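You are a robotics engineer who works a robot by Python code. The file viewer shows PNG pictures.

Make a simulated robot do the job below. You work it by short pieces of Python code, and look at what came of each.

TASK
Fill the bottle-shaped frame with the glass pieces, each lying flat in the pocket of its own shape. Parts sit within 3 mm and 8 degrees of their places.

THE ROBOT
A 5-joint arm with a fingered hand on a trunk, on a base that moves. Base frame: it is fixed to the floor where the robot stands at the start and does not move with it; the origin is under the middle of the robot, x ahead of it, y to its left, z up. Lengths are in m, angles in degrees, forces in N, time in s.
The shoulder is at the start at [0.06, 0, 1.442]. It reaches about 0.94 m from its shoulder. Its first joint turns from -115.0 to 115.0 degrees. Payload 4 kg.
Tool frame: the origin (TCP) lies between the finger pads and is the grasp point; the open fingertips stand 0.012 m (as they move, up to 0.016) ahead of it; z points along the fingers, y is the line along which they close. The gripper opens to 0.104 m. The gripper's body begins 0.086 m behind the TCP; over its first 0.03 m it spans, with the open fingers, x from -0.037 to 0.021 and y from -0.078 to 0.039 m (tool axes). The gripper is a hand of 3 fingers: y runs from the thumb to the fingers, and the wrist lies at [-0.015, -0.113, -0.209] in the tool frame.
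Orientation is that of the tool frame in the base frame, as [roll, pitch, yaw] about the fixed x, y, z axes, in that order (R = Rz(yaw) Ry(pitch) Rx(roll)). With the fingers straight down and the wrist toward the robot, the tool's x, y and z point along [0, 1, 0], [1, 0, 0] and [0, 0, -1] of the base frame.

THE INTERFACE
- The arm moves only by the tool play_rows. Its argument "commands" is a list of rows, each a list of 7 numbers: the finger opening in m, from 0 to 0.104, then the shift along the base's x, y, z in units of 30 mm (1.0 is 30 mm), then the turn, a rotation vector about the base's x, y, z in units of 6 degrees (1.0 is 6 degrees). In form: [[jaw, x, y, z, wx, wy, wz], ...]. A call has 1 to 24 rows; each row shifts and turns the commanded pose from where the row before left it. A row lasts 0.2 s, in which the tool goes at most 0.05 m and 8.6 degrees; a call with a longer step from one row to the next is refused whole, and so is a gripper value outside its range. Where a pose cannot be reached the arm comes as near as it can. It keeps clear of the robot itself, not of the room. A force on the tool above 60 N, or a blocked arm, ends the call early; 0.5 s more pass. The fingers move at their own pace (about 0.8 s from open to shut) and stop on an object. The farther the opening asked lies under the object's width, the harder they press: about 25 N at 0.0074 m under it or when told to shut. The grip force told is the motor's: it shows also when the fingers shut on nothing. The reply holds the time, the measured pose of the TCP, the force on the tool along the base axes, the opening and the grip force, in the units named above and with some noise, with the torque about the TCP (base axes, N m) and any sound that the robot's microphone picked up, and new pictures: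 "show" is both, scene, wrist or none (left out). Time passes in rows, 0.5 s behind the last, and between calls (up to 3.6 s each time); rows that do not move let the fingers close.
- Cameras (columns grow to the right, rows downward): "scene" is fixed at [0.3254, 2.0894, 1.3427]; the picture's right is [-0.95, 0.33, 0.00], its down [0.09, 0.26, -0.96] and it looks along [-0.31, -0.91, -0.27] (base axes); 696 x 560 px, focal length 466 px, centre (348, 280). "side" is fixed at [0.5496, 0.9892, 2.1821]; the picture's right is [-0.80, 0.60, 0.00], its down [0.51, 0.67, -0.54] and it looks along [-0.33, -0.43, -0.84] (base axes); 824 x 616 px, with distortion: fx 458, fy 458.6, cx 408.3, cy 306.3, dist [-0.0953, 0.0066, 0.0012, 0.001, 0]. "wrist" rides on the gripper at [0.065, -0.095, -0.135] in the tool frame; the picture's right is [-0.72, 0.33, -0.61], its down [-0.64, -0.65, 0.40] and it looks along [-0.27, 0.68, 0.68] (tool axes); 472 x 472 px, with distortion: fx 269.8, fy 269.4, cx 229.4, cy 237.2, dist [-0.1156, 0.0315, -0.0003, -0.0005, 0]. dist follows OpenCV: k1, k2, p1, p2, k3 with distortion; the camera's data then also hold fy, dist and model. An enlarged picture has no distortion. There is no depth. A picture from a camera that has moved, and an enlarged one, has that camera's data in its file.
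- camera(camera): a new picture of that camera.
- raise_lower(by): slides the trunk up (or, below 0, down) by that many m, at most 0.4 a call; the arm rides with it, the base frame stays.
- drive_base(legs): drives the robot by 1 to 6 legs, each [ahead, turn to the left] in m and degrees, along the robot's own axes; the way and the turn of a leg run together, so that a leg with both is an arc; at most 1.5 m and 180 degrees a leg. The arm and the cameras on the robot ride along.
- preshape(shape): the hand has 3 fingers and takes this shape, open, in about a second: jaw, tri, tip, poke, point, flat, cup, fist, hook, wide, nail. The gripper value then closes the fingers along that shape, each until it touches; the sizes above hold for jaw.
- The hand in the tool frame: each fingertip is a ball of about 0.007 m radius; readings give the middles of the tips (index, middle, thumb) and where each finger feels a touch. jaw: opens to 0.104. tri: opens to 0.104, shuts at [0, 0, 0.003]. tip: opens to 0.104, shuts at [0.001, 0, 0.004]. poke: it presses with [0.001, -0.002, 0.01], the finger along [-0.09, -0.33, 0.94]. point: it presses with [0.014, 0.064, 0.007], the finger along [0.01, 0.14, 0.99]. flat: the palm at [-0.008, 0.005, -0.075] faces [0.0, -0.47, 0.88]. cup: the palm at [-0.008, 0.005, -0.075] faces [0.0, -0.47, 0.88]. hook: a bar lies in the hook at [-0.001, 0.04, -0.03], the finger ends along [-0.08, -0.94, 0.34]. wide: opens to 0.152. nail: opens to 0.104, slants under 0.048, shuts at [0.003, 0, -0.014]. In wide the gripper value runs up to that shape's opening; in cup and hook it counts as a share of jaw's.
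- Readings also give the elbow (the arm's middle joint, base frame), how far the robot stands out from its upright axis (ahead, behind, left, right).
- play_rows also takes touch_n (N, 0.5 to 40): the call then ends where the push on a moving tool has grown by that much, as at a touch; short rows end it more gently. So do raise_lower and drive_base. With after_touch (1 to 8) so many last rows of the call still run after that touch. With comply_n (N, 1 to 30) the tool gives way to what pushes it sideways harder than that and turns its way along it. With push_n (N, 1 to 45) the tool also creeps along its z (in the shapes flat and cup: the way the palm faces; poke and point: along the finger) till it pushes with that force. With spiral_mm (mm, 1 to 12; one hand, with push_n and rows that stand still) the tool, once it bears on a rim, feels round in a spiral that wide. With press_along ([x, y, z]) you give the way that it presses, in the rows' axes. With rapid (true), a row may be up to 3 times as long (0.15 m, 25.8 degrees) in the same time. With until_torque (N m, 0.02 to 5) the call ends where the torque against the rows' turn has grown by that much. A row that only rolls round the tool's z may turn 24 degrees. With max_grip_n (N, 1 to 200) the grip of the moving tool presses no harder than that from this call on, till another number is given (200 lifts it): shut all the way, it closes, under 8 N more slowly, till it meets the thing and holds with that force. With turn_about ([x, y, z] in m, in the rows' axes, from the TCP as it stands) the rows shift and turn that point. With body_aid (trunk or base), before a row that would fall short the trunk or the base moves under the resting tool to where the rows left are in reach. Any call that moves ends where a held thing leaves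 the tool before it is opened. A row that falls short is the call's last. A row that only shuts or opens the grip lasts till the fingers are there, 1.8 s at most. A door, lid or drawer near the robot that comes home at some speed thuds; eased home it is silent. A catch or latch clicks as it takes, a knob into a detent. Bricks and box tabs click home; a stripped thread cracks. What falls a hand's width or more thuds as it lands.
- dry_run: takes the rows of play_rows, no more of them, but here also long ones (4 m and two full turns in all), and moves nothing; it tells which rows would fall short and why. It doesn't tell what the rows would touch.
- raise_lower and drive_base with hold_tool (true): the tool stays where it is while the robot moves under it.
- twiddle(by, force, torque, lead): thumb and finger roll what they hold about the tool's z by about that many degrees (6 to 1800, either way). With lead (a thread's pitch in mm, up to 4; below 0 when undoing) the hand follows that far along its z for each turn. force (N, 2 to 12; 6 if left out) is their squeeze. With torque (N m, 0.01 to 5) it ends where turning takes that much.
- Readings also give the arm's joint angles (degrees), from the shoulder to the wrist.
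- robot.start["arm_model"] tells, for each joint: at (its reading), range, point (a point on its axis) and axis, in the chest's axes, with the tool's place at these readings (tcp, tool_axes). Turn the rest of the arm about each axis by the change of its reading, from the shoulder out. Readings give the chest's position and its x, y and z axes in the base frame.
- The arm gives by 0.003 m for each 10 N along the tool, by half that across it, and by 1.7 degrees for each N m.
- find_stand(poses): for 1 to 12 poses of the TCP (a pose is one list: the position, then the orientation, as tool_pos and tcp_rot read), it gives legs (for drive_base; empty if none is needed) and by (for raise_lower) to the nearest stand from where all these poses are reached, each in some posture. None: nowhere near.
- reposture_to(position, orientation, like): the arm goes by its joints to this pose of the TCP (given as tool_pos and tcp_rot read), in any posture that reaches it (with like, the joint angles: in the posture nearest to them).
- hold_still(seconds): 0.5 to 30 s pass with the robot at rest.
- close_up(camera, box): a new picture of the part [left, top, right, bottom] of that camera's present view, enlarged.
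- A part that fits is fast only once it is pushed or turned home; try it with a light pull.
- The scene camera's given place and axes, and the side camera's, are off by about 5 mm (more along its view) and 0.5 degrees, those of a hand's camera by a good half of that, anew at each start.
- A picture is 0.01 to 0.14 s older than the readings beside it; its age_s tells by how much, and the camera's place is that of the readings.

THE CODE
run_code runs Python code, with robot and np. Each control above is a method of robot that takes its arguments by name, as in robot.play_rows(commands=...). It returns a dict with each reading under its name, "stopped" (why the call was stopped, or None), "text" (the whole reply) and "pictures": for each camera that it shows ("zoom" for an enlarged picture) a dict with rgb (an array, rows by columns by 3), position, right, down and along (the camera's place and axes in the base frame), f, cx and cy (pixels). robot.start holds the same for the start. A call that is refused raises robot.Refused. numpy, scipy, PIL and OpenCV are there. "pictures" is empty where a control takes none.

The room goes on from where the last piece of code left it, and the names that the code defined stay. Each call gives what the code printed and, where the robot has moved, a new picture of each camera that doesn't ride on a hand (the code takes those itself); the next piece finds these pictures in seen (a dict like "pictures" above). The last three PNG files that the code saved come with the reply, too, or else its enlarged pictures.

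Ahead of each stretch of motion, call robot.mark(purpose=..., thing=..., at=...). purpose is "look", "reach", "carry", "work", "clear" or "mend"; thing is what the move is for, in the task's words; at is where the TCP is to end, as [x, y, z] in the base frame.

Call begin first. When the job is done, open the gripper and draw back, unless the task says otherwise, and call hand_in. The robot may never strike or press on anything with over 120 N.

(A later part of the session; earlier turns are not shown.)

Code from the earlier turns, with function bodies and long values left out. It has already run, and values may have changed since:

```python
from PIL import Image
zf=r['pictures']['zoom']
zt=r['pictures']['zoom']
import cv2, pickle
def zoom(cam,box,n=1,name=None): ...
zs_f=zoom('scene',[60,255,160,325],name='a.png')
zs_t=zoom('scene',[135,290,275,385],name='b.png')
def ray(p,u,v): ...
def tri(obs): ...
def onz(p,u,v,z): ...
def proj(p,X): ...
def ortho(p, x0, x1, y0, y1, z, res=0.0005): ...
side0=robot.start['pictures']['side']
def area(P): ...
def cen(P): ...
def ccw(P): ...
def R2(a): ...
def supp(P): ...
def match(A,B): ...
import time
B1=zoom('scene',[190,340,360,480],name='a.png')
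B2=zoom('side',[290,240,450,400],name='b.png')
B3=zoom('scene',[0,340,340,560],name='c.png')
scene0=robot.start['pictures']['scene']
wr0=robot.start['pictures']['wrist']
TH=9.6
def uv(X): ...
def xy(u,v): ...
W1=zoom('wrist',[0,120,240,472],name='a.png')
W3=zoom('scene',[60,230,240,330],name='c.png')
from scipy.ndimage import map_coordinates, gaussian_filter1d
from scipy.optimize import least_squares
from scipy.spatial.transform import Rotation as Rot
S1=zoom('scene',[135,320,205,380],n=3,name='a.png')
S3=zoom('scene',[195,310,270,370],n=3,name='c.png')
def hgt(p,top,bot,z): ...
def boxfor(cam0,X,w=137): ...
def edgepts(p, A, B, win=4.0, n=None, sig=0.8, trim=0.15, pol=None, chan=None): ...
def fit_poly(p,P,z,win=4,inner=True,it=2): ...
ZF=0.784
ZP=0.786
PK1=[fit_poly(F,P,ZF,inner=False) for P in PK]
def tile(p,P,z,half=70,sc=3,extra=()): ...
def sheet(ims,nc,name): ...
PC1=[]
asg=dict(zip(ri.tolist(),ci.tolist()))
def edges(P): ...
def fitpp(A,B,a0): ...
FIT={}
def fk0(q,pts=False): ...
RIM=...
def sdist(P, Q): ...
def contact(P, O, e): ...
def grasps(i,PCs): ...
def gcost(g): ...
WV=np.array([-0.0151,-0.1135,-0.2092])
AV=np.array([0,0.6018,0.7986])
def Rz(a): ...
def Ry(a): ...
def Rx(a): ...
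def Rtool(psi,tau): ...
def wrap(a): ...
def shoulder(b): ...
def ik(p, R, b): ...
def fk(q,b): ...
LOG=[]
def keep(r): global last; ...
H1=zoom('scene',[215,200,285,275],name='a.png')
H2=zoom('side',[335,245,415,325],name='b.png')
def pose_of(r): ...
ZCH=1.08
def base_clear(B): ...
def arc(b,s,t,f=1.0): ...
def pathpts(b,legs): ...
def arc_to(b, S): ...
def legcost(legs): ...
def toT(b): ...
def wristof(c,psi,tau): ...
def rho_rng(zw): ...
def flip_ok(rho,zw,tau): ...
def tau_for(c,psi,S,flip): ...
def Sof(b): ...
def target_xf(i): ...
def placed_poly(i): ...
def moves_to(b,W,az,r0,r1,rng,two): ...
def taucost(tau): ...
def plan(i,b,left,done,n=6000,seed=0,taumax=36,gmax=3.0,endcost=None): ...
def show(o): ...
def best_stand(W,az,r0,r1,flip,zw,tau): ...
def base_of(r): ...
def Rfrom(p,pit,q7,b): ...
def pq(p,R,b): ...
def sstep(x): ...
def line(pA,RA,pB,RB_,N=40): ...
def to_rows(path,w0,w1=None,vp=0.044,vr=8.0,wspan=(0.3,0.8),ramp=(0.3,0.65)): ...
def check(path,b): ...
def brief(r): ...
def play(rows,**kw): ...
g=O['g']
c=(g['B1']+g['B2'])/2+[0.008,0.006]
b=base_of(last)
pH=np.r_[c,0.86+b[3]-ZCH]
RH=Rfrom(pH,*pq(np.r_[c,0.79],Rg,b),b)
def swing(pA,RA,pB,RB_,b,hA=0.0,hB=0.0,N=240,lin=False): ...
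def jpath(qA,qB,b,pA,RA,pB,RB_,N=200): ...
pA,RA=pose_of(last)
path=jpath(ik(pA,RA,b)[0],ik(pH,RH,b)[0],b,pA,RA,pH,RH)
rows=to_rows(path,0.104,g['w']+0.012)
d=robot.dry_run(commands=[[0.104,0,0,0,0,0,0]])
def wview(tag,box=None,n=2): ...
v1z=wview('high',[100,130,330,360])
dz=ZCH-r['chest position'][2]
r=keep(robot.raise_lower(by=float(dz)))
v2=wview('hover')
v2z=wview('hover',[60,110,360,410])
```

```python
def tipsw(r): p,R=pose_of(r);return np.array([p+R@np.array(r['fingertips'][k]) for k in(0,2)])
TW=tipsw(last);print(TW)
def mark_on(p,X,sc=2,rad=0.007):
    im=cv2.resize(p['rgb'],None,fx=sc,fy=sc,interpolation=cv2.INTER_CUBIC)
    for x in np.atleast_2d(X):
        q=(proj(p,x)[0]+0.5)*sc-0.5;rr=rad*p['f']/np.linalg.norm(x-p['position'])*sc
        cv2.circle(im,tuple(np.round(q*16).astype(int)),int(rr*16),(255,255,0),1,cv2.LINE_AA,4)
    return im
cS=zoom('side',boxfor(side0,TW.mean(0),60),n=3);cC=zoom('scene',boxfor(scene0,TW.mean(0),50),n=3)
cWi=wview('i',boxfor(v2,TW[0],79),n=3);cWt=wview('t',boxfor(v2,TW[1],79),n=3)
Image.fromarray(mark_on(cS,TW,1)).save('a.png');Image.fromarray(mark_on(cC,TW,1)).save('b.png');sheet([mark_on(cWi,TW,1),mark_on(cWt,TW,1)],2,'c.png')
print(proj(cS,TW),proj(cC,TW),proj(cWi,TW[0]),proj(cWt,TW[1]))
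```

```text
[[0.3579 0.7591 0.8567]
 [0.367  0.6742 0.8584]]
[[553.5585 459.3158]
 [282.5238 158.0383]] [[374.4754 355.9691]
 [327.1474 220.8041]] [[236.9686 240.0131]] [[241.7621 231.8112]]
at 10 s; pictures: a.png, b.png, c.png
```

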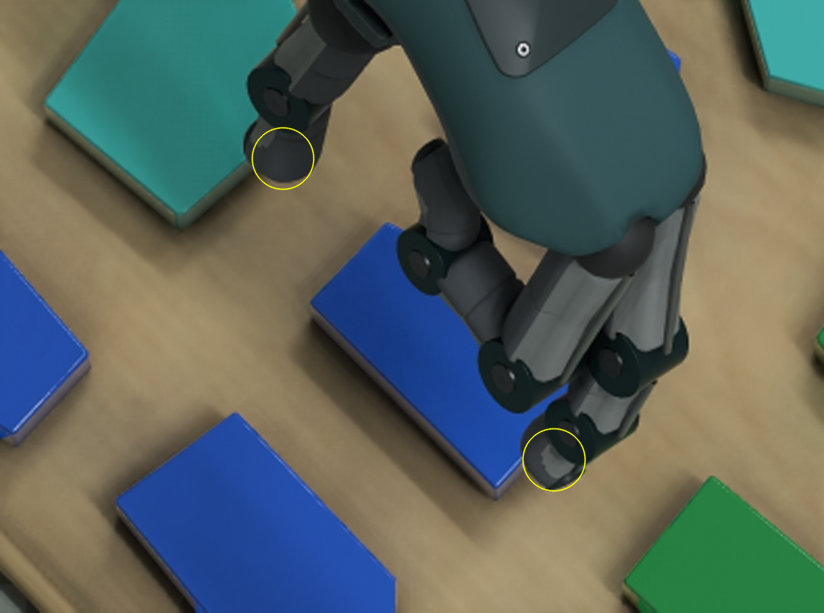

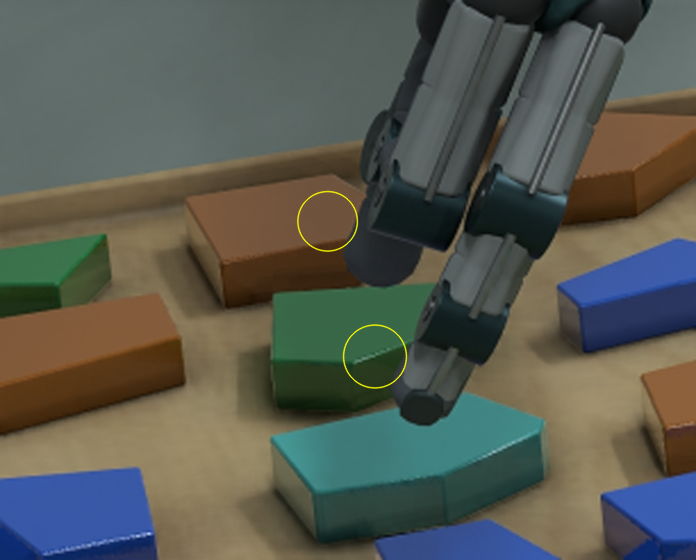

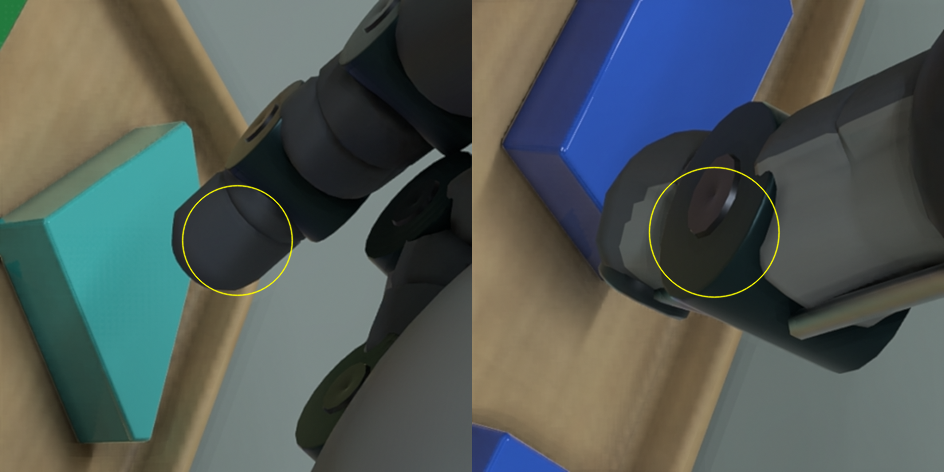

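```python
from scipy.spatial import ConvexHull
HT=0.012
def campose(p):
    R=np.array([p['right'],p['down'],p['along']],float).T;u,_,vt=np.linalg.svd(R);return np.array(p['position'],float),u@vt
def withpose(p,t,R):
    q=dict(p);q['position']=t;q['right'],q['down'],q['along']=R[:,0],R[:,1],R[:,2];return q
def corr(p,d):
    # d: shift (mm) and turn (deg) in the camera's own axes
    t,R=campose(p);return withpose(p,t+R@d[:3]*1e-3,R@Rot.from_rotvec(np.radians(d[3:6])).as_matrix())
def prism(P,z): return np.vstack([np.c_[P,np.full(len(P),z)],np.c_[P,np.full(len(P),z-HT)]])
def fimg(p):
    if '_f' not in p: p['_f']=p['rgb'].astype(np.float32)
    return p['_f']
def handcaps(r):
    p,R=pose_of(r);i=np.array(r['fingertips'][0]);t=np.array(r['fingertips'][2]);m=np.array(r['fingertips'][1])
    C=[(i,np.array([0.003,0.6*i[1]+0.021,-0.012]),0.0095),(np.array([0.003,0.6*i[1]+0.021,-0.012]),np.array([0.006,0.25*i[1]+0.030,-0.038]),0.011),(np.array([0.006,0.25*i[1]+0.030,-0.038]),np.array([0.01,0.02,-0.078]),0.012),
       (t,np.array([0,t[1]-0.003,-0.02]),0.0125),(np.array([0,t[1]-0.003,-0.02]),np.array([0,0.45*t[1]-0.022,-0.055]),0.0135),(np.array([0,0.45*t[1]-0.022,-0.06]),np.array([0,-0.04,-0.1]),0.021),
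       (np.array([-0.012,0.038,-0.029]),np.array([-0.011,0.013,-0.022]),0.011),(np.array([-0.011,0.013,-0.022]),m,0.010),(np.array([-0.012,0.038,-0.029]),np.array([-0.012,0.02,-0.075]),0.011),
       (np.array([-0.005,0.005,-0.095]),np.array([-0.012,-0.05,-0.13]),0.032),(np.array([-0.012,-0.05,-0.13]),WV,0.036)]
    return [(p+R@a,p+R@b_,rr) for a,b_,rr in C]
def hidden(p,X,caps):
    o=np.array(p['position']);D=X-o;Lx=np.linalg.norm(D,axis=1);D=D/Lx[:,None];h=np.zeros(len(X),bool)
    for a,b_,rr in caps:
        for s in np.linspace(0,1,7):
            c=a+(b_-a)*s-o;t=D@c;h|=(np.linalg.norm(c-D*t[:,None],axis=1)<rr)&(t<Lx+rr*0.5)&(t>0)
    return h
def measure(p,V,segs,win,caps=(),others=(),step=4,mode='piece',inside=None):
    # segs: index pairs into V. returns (ia,ib,t,point,normal,strength)
    im=fimg(p);H,W=im.shape[:2];uvs=proj(p,V);cc=uvs.mean(0) if inside is None else inside;out=[]
    for ia,ib in segs:
        a,b_=uvs[ia],uvs[ib];L=np.linalg.norm(b_-a)
        if L<12: continue
        tr=min(0.3,max(0.08,4/L));n=int(min(max(L*(1-2*tr)/step,2),24));t=np.linspace(tr,1-tr,n);X=V[ia]+t[:,None]*(V[ib]-V[ia]);c=proj(p,X)
        d=(b_-a)/L;nn=np.array([-d[1],d[0]]);nn=nn if (c.mean(0)-cc)@nn>0 else -nn
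        ok=(c[:,0]>win+4)&(c[:,0]<W-win-5)&(c[:,1]>win+4)&(c[:,1]<H-win-5)
        if caps: ok&=~hidden(p,X,caps)
        for hull in others: ok&=np.array([cv2.pointPolygonTest(hull,(float(x),float(y)),True)<-2.5 for x,y in c])
        if ok.sum()<2: continue
        c=c[ok];t=t[ok];s=np.arange(-win-3,win+3.01,0.25);prof=0
        for o in(-1.2,0,1.2):
            Q=c[:,None,:]+s[None,:,None]*nn+o*d;prof=prof+cv2.remap(im,Q[...,0].astype(np.float32),Q[...,1].astype(np.float32),cv2.INTER_LINEAR)/3
        if mode=='piece':
            ci=prof[:,:6].mean(1);co=prof[:,-6:].mean(1);co=co/np.maximum(np.linalg.norm(co,axis=1,keepdims=True),1);w=ci-(ci*co).sum(1,keepdims=True)*co
            st=np.linalg.norm(w,axis=1);w=w/np.maximum(st[:,None],1e-6);gg=-gaussian_filter1d((prof*w[:,None,:]).sum(2),3.5,axis=1,order=1)*4
        else:
            gg=gaussian_filter1d(prof.mean(2),3.5,axis=1,order=1)*4;st=np.full(len(c),50.)
            sat=prof.max(2)-prof.min(2);st[sat.max(1)>0.45*prof.max((1,2))]=0
        gg=np.where(np.abs(s)<=win,gg,-1e3);k=gg.argmax(1);ii=np.arange(len(k));g0,g1,g2=gg[ii,k-1],gg[ii,k],gg[ii,k+1]
        off=s[k]+0.25*np.clip(0.5*(g0-g2)/np.minimum(g0-2*g1+g2,-1e-6),-.5,.5)
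        for m in np.where((st>7)&(g1>2.0)&(g0>-900)&(g2>-900))[0]: out.append((ia,ib,t[m],*(c[m]+off[m]*nn),*nn,g1[m]))
    return np.array(out).reshape(-1,8)
def silh(p,V):
    h=ConvexHull(proj(p,V)).vertices;return list(zip(h,np.roll(h,-1)))
def hull_of(p,V): return cv2.convexHull(proj(p,V).astype(np.float32))
def resid(p,V,m):
    ia=m[:,0].astype(int);ib=m[:,1].astype(int);X=V[ia]+m[:,2:3]*(V[ib]-V[ia])
    return ((proj(p,X)-m[:,3:5])*m[:,5:7]).sum(1)*((X-p['position'])@p['along'])/p['f']*1e3
def draw(p,Vs,ms=(),sc=2,col=(255,255,0)):
    im=cv2.resize(p['rgb'],None,fx=sc,fy=sc,interpolation=cv2.INTER_CUBIC);f=lambda q:tuple(np.round(((np.clip(q,-3000,3000)+0.5)*sc-0.5)*16).astype(int).tolist())
    for V in Vs:
        if ((V-p['position'])@p['along']).min()<0.02: continue
        q=proj(p,V)
        for k in range(len(q)): cv2.line(im,f(q[k]),f(q[(k+1)%len(q)]),col,1,cv2.LINE_AA,4)
    for m in ms:
        for x in m: cv2.circle(im,f(x[3:5]),20,(255,0,0),-1,cv2.LINE_AA,4)
    return im
# outlines as rays of the side camera
S0={k:v for k,v in side0.items() if k not in('rgb','dist','fy')}
PCuv=[proj(S0,np.c_[P,np.full(len(P),ZP)]) for P in PC1];PKuv=[proj(S0,np.c_[P,np.full(len(P),ZF)]) for P in PK1];RIMuv=proj(S0,np.c_[RIM,np.full(4,0.783)])
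def back(p,q,z):
    D=np.c_[(q[:,0]-p['cx'])/p['f'],(q[:,1]-p['cy'])/p['f'],np.ones(len(q))]@np.array([p['right'],p['down'],p['along']]);o=np.array(p['position']);return (o+D*((z-o[2])/D[:,2:3]))[:,:2]
def tiles(tag,Vs,p0,minw=79):
    out=[]
    for i,V in Vs.items():
        if ((V-p0['position'])@p0['along']).min()<0.03: continue
        q=proj({k:v for k,v in p0.items() if k!='dist'},V)
        if np.abs(q-236).max()>330: continue
        q=proj(p0,V);lo=q.min(0);hi=q.max(0);c=(lo+hi)/2
        if np.abs(c-236).max()>225: continue
        w=max((hi-lo).max()*1.25+16,minw);l=int(min(max(c[0]-w/2,0),472-w));t=int(min(max(c[1]-w/2,0),472-w))
        z=wview(tag,[l,t,int(l+w),int(t+w)],n=1);z['i']=i;out.append(z)
    return out
t0=time.time();TV2=tiles('hover8',{i:prism(PC1[i],0.79) for i in range(19)},v2);print([z['i'] for z in TV2],time.time()-t0)
sheet([draw(z,[prism(PC1[z['i']],ZP)[:len(PC1[z['i']])]],sc=1) for z in TV2],4,'a.png')
```

```text
[0, 1, 2, 7, 8, 9, 10, 17, 18] 7.2060112953186035
at 10 s; pictures: a.png
```

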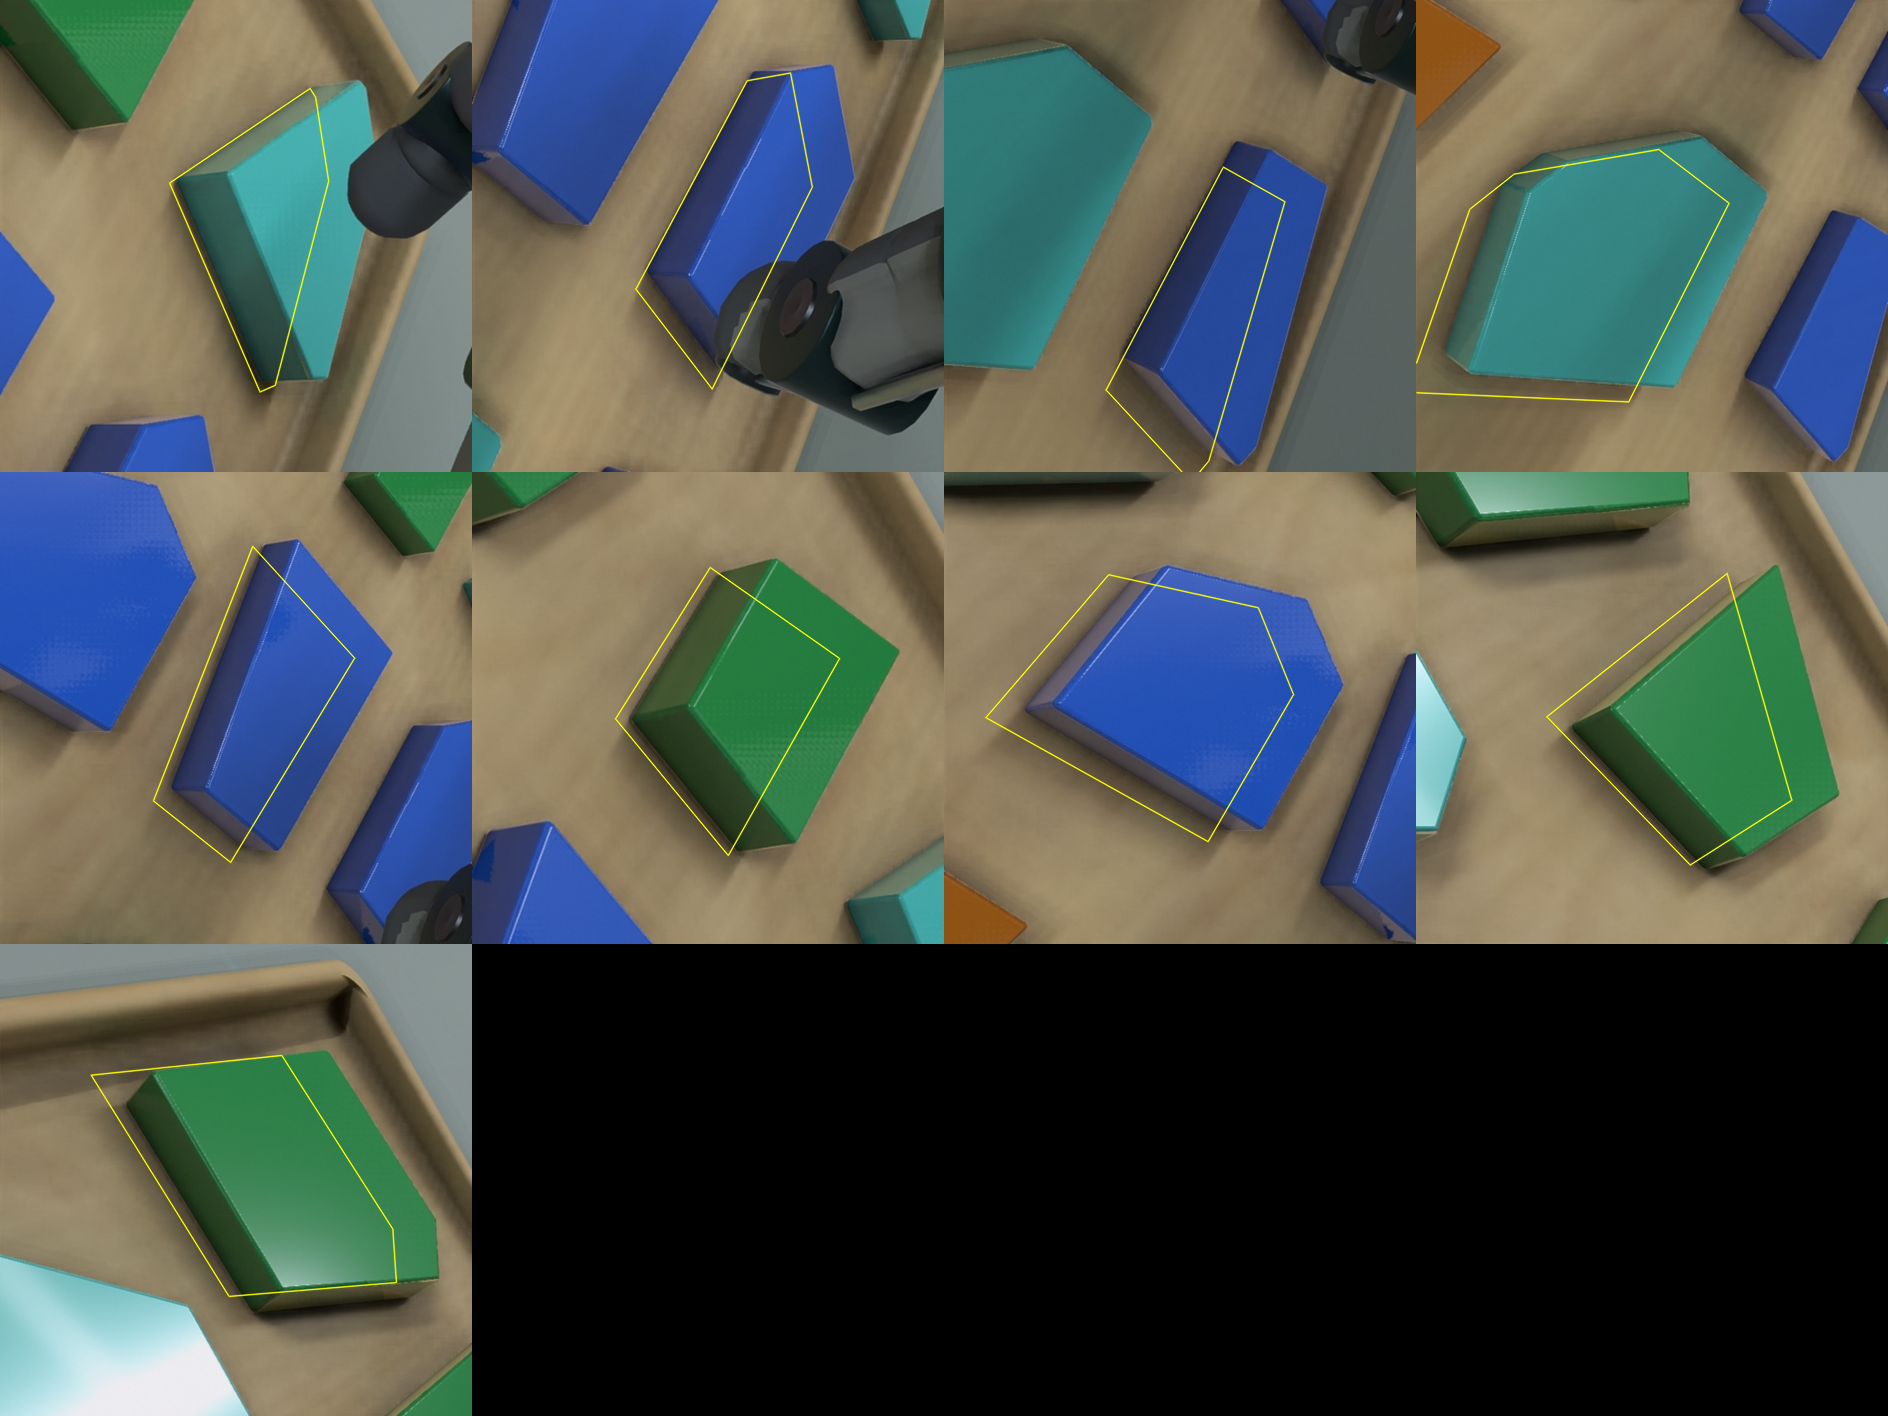

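```python
def psegs(p,V,bottom=True):
    n=len(V)//2;S=[];up=V[0]-V[n];up/=np.linalg.norm(up)
    for k in range(n):
        k2=(k+1)%n;N=np.cross(V[k2]-V[k],up);N/=np.linalg.norm(N);d=np.array(p['position'])-(V[k]+V[k2])/2;cs=N@d/np.linalg.norm(d)
        if cs<0.0: S.append((k,k2))
        elif cs>0.36 and bottom: S.append((n+k,n+k2))
    return S
W1['r']=robot.start;W1['tag']='start'
# unknowns: side 6, scene 6, wrist 6, z of piece tops, z of frame top
cal=np.zeros(20);cal[18]=800;cal[19]=798
def maps(c):
    s=corr(S0,c[:6]);return [back(s,q,c[18]*1e-3) for q in PCuv],[back(s,q,c[19]*1e-3) for q in PKuv]
def camc(p,c,kind): return corr(p,c[{'side':slice(0,6),'scene':slice(6,12),'wrist':slice(12,18)}[kind]])
TIPOBS=[('side',cS,TW[1],(281,148)),('side',cS,TW[0],(552,455)),('scene',cC,TW[1],(381,249)),('scene',cC,TW[0],(425,392)),('wrist',cWi,TW[0],(228,233)),('wrist',cWt,TW[1],(205,212))]
TS=tipsw(LOG[0]);TIPOBS+=[('side',H2,TS[0],(455,482)),('scene',H1,TS[0],(284,378)),('scene',H1,TS[1],(341,437))]
FO=[((678,355),(507,317)),((479,541),(165,372)),((225,317),(115,260)),((136,139),(174,187)),((220,72),(298,171)),((426,149),(424,215))]
PRI=np.array([5,5,8,.5,.5,.5,5,5,8,.5,.5,.5,2.8,2.8,4.5,.3,.3,.3])
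def cal_res(c,OBS,split=False):
    pc,pk=maps(c);R=[c[:18]/PRI];Rs=[]
    for kind,p,X,q in TIPOBS:
        pp=camc(p,c,kind);R.append((proj(pp,X)[0]-q)*np.linalg.norm(X-pp['position'])/pp['f']*1e3/1.0)
    for a,b_ in FO:
        X=onz(camc(zf,c,'side'),*a,c[19]*1e-3);pp=camc(zs_f,c,'scene');R.append((proj(pp,X)[0]-b_)*0.6/1.0)
    for kind,p,what,i,m in OBS:
        V=prism(pc[i],c[18]*1e-3) if what=='pc' else prism(pk[i],c[19]*1e-3)
        e=resid(camc(p,c,kind),V,m);Rs.append(e);R.append(np.sign(e)*np.sqrt(np.log1p((e/SIG)**2))*0.35)
    return (R,Rs) if split else np.concatenate(R)
def cal_meas(c,views,winmm):
    pc,pk=maps(c);OBS=[]
    for kind,p,what,ids in views:
        fimg(p);pp=camc(p,c,kind);caps=handcaps(p['r']) if 'r' in p else ()
        for i in ids:
            V=prism(pc[i],c[18]*1e-3);dist=np.linalg.norm(V.mean(0)-pp['position'])
            if ((V-pp['position'])@pp['along']).min()<0.03: continue
            oth=[hull_of(pp,prism(pc[j],c[18]*1e-3)) for j in range(19) if j!=i and np.linalg.norm(cen(pc[j])-cen(pc[i]))<0.12 and np.linalg.norm(np.r_[cen(pc[j]),0.795]-pp['position'])<dist and ((prism(pc[j],.8)-pp['position'])@pp['along']).min()>0.03]
            m=measure(pp,V,psegs(pp,V),max(2,winmm*1e-3*pp['f']/dist),caps,oth)
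            if len(m): OBS.append((kind,p,what,i,m))
    return OBS
SIG=2.0
# start from the hand-picked corners
man=[((430,503),(158,369)),((478,472),(249,361)),((613,389),(498,340)),((660,328),(609,313))]
def r0(c):
    R=[cal_res(c,[])]
    for a,b_ in man: R.append((proj(camc(zs_t,c,'scene'),onz(camc(zt,c,'side'),*a,c[18]*1e-3))[0]-b_)*0.6)
    return np.concatenate(R)
cal=least_squares(r0,cal).x;print(cal)
CV=[('wrist',z,'pc',[z['i']]) for z in TV2]+[('wrist',W1,'pc',range(19)),('scene',S1,'pc',range(19)),('scene',S3,'pc',range(19)),('scene',zs_t,'pc',range(19))]
for winmm,SIG in((5,2),(3,1),(1.5,0.4),(1,0.25)):
    OBS=cal_meas(cal,CV,winmm);s=least_squares(cal_res,cal,args=(OBS,),max_nfev=15);cal=s.x
    R,Rs=cal_res(cal,OBS,True);e=np.concatenate(Rs);print(winmm,len(e),'mad %.2f'%np.median(np.abs(e)),cal)
print('sd',np.sqrt(np.diag(np.linalg.inv(s.jac.T@s.jac))));print('tips',np.round(R[1:10],1).tolist())
pc,pk=maps(cal)
sheet([draw(camc(z,cal,'wrist'),[prism(pc[z['i']],cal[18]*1e-3)[:len(pc[z['i']])]],[o[4] for o in OBS if o[1] is z],sc=1) for z in TV2],4,'a.png')
```

```text
[  0.154   -1.573   -2.769   -0.0975  -0.021   -0.0744  -4.5336  -1.0676  12.0108   0.0548  -0.3608   0.4192   2.356    1.3614   0.0248  -0.0008  -0.0363
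  -0.1519 798.0515 799.6518]
5 2199 mad 0.16 [  0.171   -1.6962  -2.6523  -0.1163  -0.0163  -0.0592  -4.7718  -0.8701  11.1751   0.0838  -0.3451   0.3655   1.6305   1.2614  -1.8163   0.1696   0.1261
  -0.151  798.0384 799.492 ]
3 2223 mad 0.13 [ -0.0476  -1.3143  -2.3504  -0.106   -0.0084  -0.075   -5.2344  -0.6223   9.9725   0.1145  -0.3197   0.2998   1.4459   1.1378  -1.7041   0.1719   0.1241
  -0.1682 797.9428 799.1085]
1.5 2223 mad 0.11 [ -0.7631  -0.2869  -2.0828  -0.0693   0.0107  -0.1313  -4.8051  -0.661    8.7768   0.1288  -0.322    0.2501   1.528    0.9869  -1.496    0.2006   0.0318
  -0.1969 797.7715 798.9226]
1 2230 mad 0.10 [ -1.4736   0.4878  -1.7819  -0.0415   0.0304  -0.1776  -4.3109  -0.8945   8.7387   0.1251  -0.3372   0.2312   1.6177   0.8969  -1.4429   0.2165  -0.0238
  -0.2113 797.7174 798.8758]
sd [2.8793 3.6295 2.0684 0.1453 0.1084 0.0725 1.5577 0.8288 2.3641 0.0247 0.0585 0.0271 0.4746 0.4264 0.4294 0.0511 0.0503 0.0498 0.4424 0.7486]
tips [[-0.1, -0.1], [-0.4, -1.3], [-1.1, 0.2], [-0.1, -1.3], [-0.5, 0.7], [2.2, 1.1], [0.2, -0.3], [0.4, 0.8], [0.2, 1.3]]
at 10 s; pictures: a.png
```

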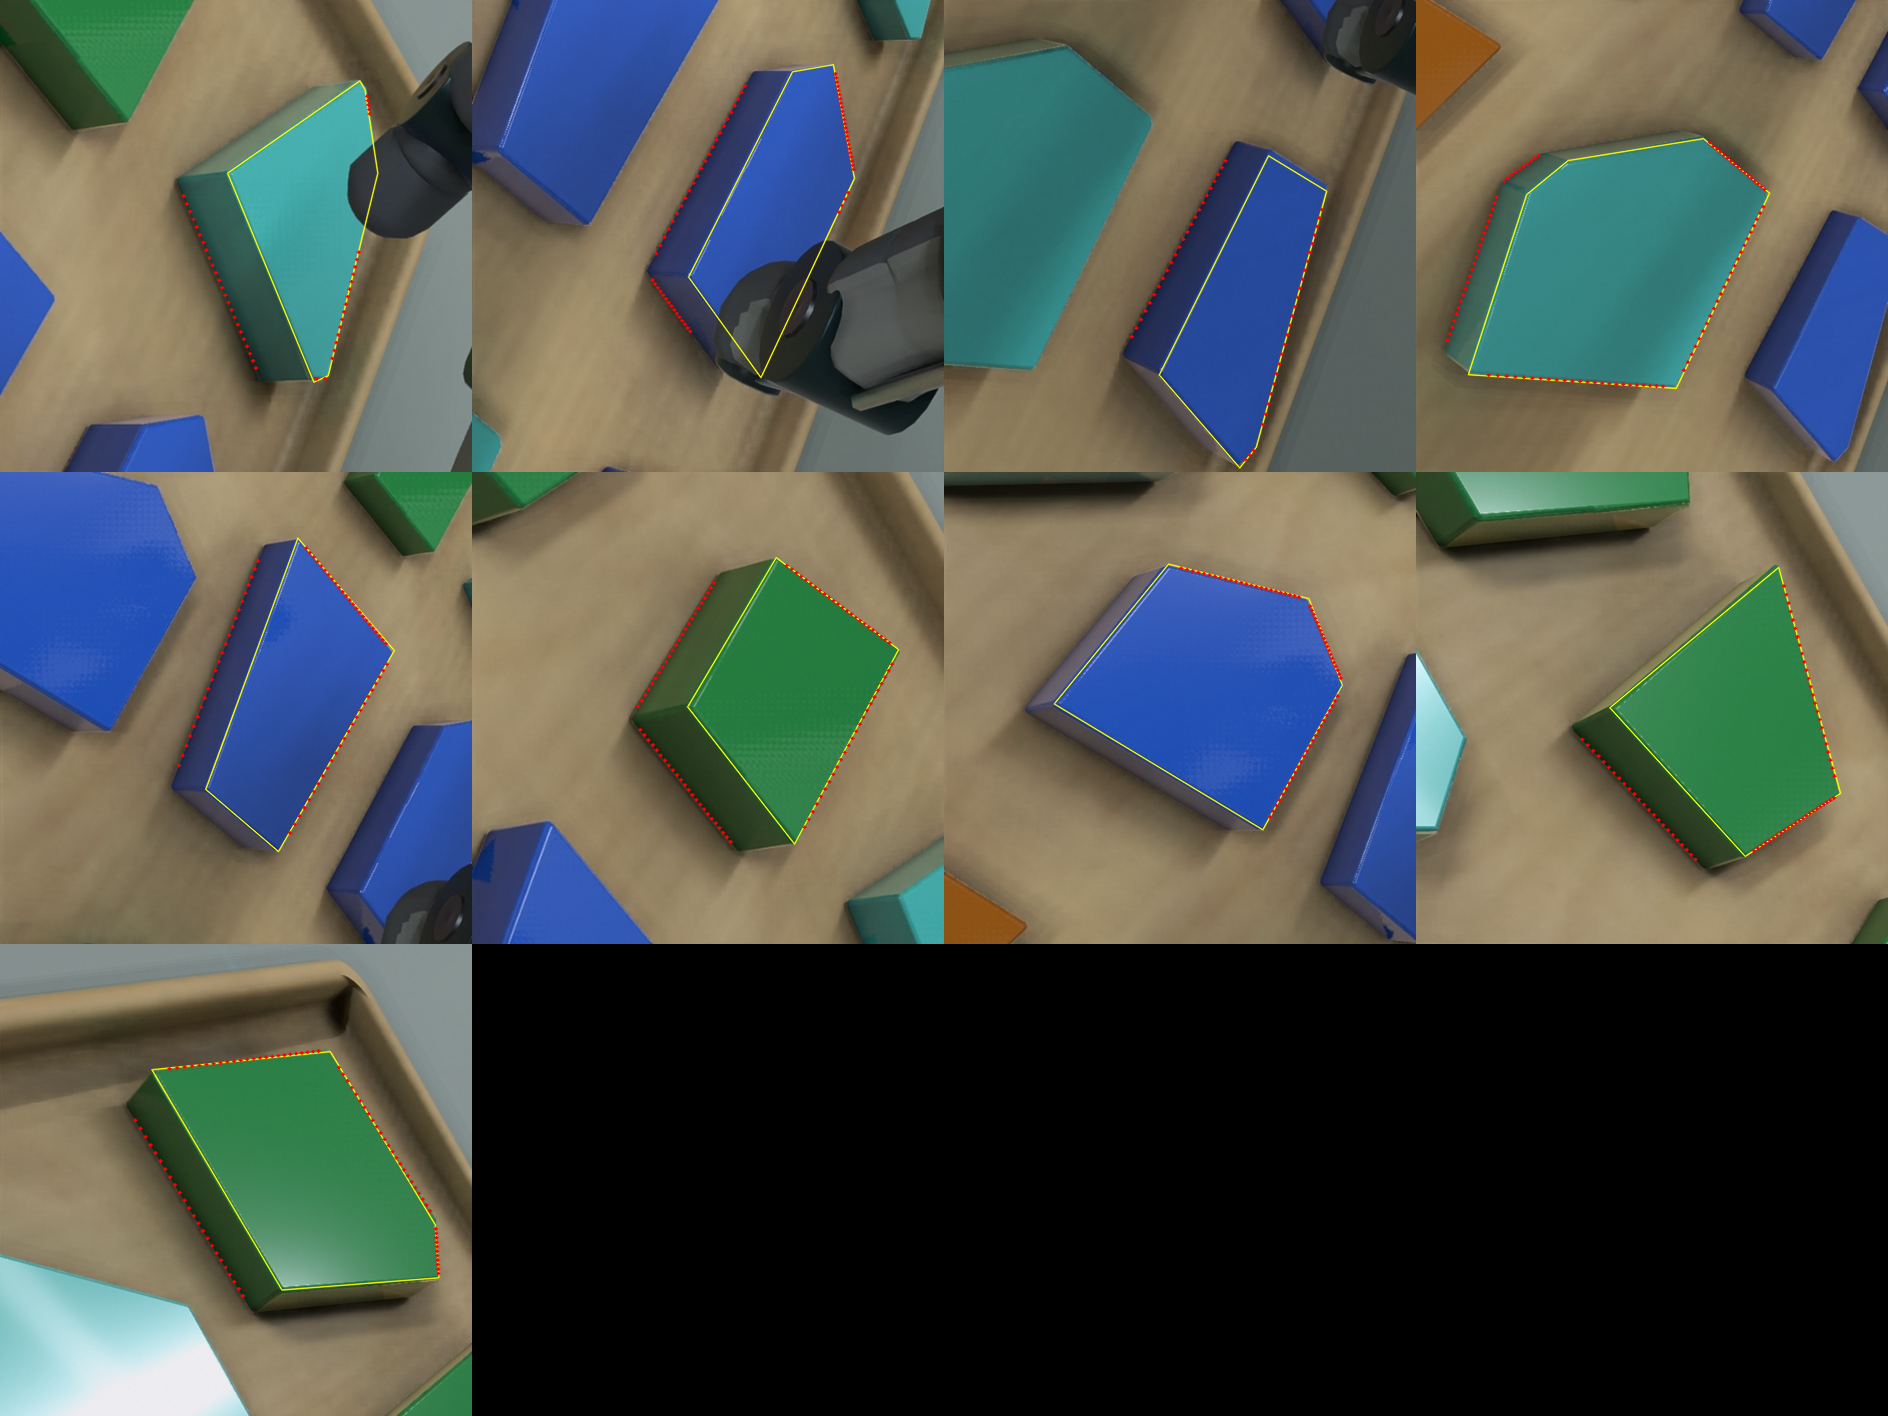

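```python
def inset(P,c):
    P=P.copy()
    while True:
        T,N,L=edges(P);ls=[np.r_[N[k],-(N[k]@P[k]-c)] for k in range(len(P))]
        Q=np.array([(lambda h:h[:2]/h[2])(np.cross(ls[k-1],ls[k])) for k in range(len(P))])
        if (((np.roll(Q,-1,0)-Q)*T).sum(1)>0).all(): return Q
        raise Exception('edge vanished')
ZP=cal[18]*1e-3;ZF=cal[19]*1e-3
PCraw,PK1=maps(cal);RIM=back(corr(S0,cal[:6]),RIMuv,ZP-0.003)
def fitpp2(A,B,a0):
    ca,cb=cen(A),cen(B);_,Na,La=edges(A);_,Nb,Lb=edges(B);pairs=[]
    for k in range(len(A)):
        n=R2(a0)@Na[k];j=(Nb@n).argmax()
        if Nb[j]@n>np.cos(np.radians(8)) and La[k]>0.012: pairs.append((k,j))
    def res(w):
        Q=(A-ca)@R2(w[0]).T+cb+w[1:3]*1e-3
        return np.array([(B[j]-(Q[k]*(1-t)+Q[(k+1)%len(A)]*t))@Nb[j]*1e3-1.05 for k,j in pairs for t in(.15,.85)])
    s=least_squares(res,[a0,0,0],loss='cauchy',f_scale=0.2);return s.x,res(s.x)
CLR=0.00095
for i in range(19):
    w,r=fitpp2(PCraw[i],PK1[asg[i]],FIT[i][0]);B=PK1[asg[i]];Q=inset(B,CLR)
    PC1[i]=(Q-cen(B)-w[1:3]*1e-3)@R2(-w[0]).T+cen(PCraw[i]);FIT[i]=np.r_[w[0],(cen(Q)-cen(B))*1e3]
    print(i,w.round(2),np.median(r).round(2),np.abs(r).max().round(2),end=' | ')
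GR=[grasps(i,PC1) for i in range(19)]
ZG=ZP-HT+0.0097+0.0034
scC=camc(B3,cal,'scene');wrC=camc(wr0,cal,'wrist')
for z in (0.2,0.22,0.24): print('\nshelf',z,uv(onz(scC,443,292,z)),uv(onz(scC,566,555,z)),uv(onz(wrC,53,277,z)),uv(onz(wrC,42,468,z)))
print('leg',uv(onz(wrC,21,303,0)),uv(onz(camc(B1,cal,'scene'),412,222,0.755)),uv(onz(camc(B1,cal,'scene'),342,238,0.755)))
print('wall',[uv(onz(camc(B2,cal,'side'),*q,0)) for q in [(215,247),(350,135)]],uv(onz(camc(B1,cal,'scene'),503,112,0)))
print('box',[(lambda X:np.r_[uv(X),X[2]])(tri([(camc(W3,cal,'scene'),*a),(camc(zf,cal,'side'),*b_)])[0]) for a,b_ in [((328,255),(663,152)),((338,321),(676,216)),((443,309),(797,127))]])
o=plan(8,toT(base_of(last)),range(19),[],n=8000,seed=1)
for x in o[:3]: show(x)
```

```text
0 [-30.13  -0.09  -0.03] -0.05 0.3 | 1 [69.59  0.03 -0.01] 0.0 0.27 | 2 [95.58  0.13 -0.02] 0.08 0.74 | 3 [-173.94   -0.04    0.04] -0.14 0.42 | 4 [ 7.32 -0.14 -0.1 ] 0.06 0.61 | 5 [95.33  0.06  0.12] 0.06 1.6 | 6 [ 8.31 -0.01  0.02] 0.01 0.32 | 7 [75.2  -0.05 -0.12] -0.06 0.57 | 8 [-83.39   0.19  -0.  ] -0.05 0.73 | 9 [-175.88    0.05    0.11] -0.01 0.21 | 10 [178.84   0.06  -0.03] -0.02 0.26 | 11 [96.7   0.08 -0.1 ] 0.07 0.84 | 12 [-26.64   0.07  -0.06] -0.11 0.18 | 13 [-47.47  -0.01   0.04] -0.03 0.18 | 14 [-83.52   0.04   0.03] -0.05 0.25 | 15 [-23.34   0.27   0.01] 0.06 0.84 | 16 [25.98 -0.05  0.05] -0.0 0.43 | 17 [-176.13   -0.31    0.21] -0.0 0.47 | 18 [-170.8    -0.09    0.22] 0.04 1.17 | 
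shelf 0.2 [0.3409 0.1905] [0.3399 0.9327] [0.3444 0.9706] [0.3474 0.3539]

shelf 0.22 [0.3466 0.2221] [0.3457 0.9514] [0.3374 0.9508] [0.3403 0.349 ]

shelf 0.24 [0.3524 0.2537] [0.3514 0.97  ] [0.3304 0.931 ] [0.3333 0.344 ]
leg [0.2986 0.9843] [0.3032 1.0113] [0.348  1.0088]
wall [array([ 0.031 , -0.4665]), array([-0.2503, -0.4741])] [-0.4248 -0.513 ]
box [array([ 0.5184, -0.0356,  0.8592]), array([ 0.5242, -0.0382,  0.7839]), array([ 0.4181, -0.0364,  0.7823])]
p8 cost 5.9 g 0.2(a4 off2 vm8 cl18) tau -23 flip 0 psf 3 az 59/-25 rho 0.64/0.60 mis 1.9 [] [ 0.  -0.  -9.6] [] [ 0.  -0.  -9.6]
p8 cost 5.9 g 0.2(a4 off2 vm8 cl18) tau -23 flip 0 psf 3 az 59/-25 rho 0.64/0.60 mis 1.9 [] [ 0.  -0.  -9.6] [] [ 0.  -0.  -9.6]
p8 cost 5.9 g 0.2(a4 off2 vm8 cl18) tau -23 flip 0 psf 3 az 59/-25 rho 0.64/0.60 mis 1.9 [] [ 0.  -0.  -9.6] [] [ 0.  -0.  -9.6]
at 10 s; pictures: none, as the robot has not moved
```

```python
from scipy.optimize import brentq
GP=np.array([0.0002,0,0.0034]);RI=0.0066;RT=0.008;HG=0.0097
def contact1(P,O,e,r):
    s=0.07
    for _ in range(40): d,n=sdist(P,O+s*e);s-=d[0]-r
    return s,n[0]
def feas_tau(G,psi,b,t0):
    f=lambda t:(lambda R:np.cross(np.r_[(G-R@GP+R@WV-shoulder(b))[:2],0],np.r_[(R@AV)[:2],0])[2])(Rtool(psi,t))
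    return brentq(f,t0-20,t0+20)
def grasp_pose(P,psi,dd,b,t0,z=None):
    e=R2(psi)[:,0];f=R2(psi)[:,1];O=cen(P)+dd*f
    s1,n1=contact1(P,O,e,RI);s2,n2=contact1(P,O,-e,RT);w=s1-RI+s2-RT
    G=np.r_[O+e*((s1-RI)-(s2-RT))/2,(ZP if z is None else z)-HT+HG];tau=feas_tau(G,psi,b,t0);R=Rtool(psi,tau)
    return G-R@GP,R,w,tau
def dsign(O): return O['g']['d']*np.sign(np.cos(np.radians(O['pst']+TH-O['g']['al'])))
def perr(p,R,r=None):
    pm,Rm=pose_of(r or last);return (pm-p)*1e3,np.degrees(Rot.from_matrix(Rm@R.T).as_rotvec())
def goto(p,R,w0,w1=None,vp=0.03,extra=0,**kw):
    rows=to_rows(line(*pose_of(last),p,R),w0,w1,vp=vp,ramp=(0.4,0.8));rows+=[[rows[-1][0],0,0,0,0,0,0]]*extra
    r=play(rows,**kw);print('   err',*[x.round(2) for x in perr(p,R)]);return r
O=o[0];b=base_of(last);i=8
pG,RG,wG,tau=grasp_pose(PC1[i],O['pst']+TH,dsign(O),b,O['tau']);print(pG,wG,tau,dsign(O),ik(pG,RG,b))
wo=g['w']+0.012
r=goto(pG+[0,0,0.016],RG,wo)
v3=wview('pre8');TV3=tiles('pre8',{j:prism(PC1[j],ZP) for j in range(19)},v3)
sheet([draw(camc(z,cal,'wrist'),[prism(PC1[z['i']],ZP)[:len(PC1[z['i']])]],sc=1) for z in TV3],4,'a.png')
```

```text
[0.3523 0.7172 0.7986] 0.0579639458204382 -23.121286469837596 -0.002 (array([-68.4763,  68.7762,  56.2523,  12.2348, -35.3546]), np.float64(4.614814569686612e-16))
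t 11.0 [0.3509, 0.7177, 0.8138] [180.0, 23.1, -174.0] F [-0.3, -0.6, -0.6] w 0.0725 g 0.1 tips [0.0005, 0.0421, 0.004] [-0.0002, -0.0433, 0.0027] q [-68.5, 66.9, 0.0, 57.0, 0.0, 13.3, -35.3] chest [0.0008 0.0001 0.     1.0819] 
   err [-1.39  0.55 -0.82] [-0.    0.02  0.  ]
at 11 s; pictures: scene, side, a.png
```

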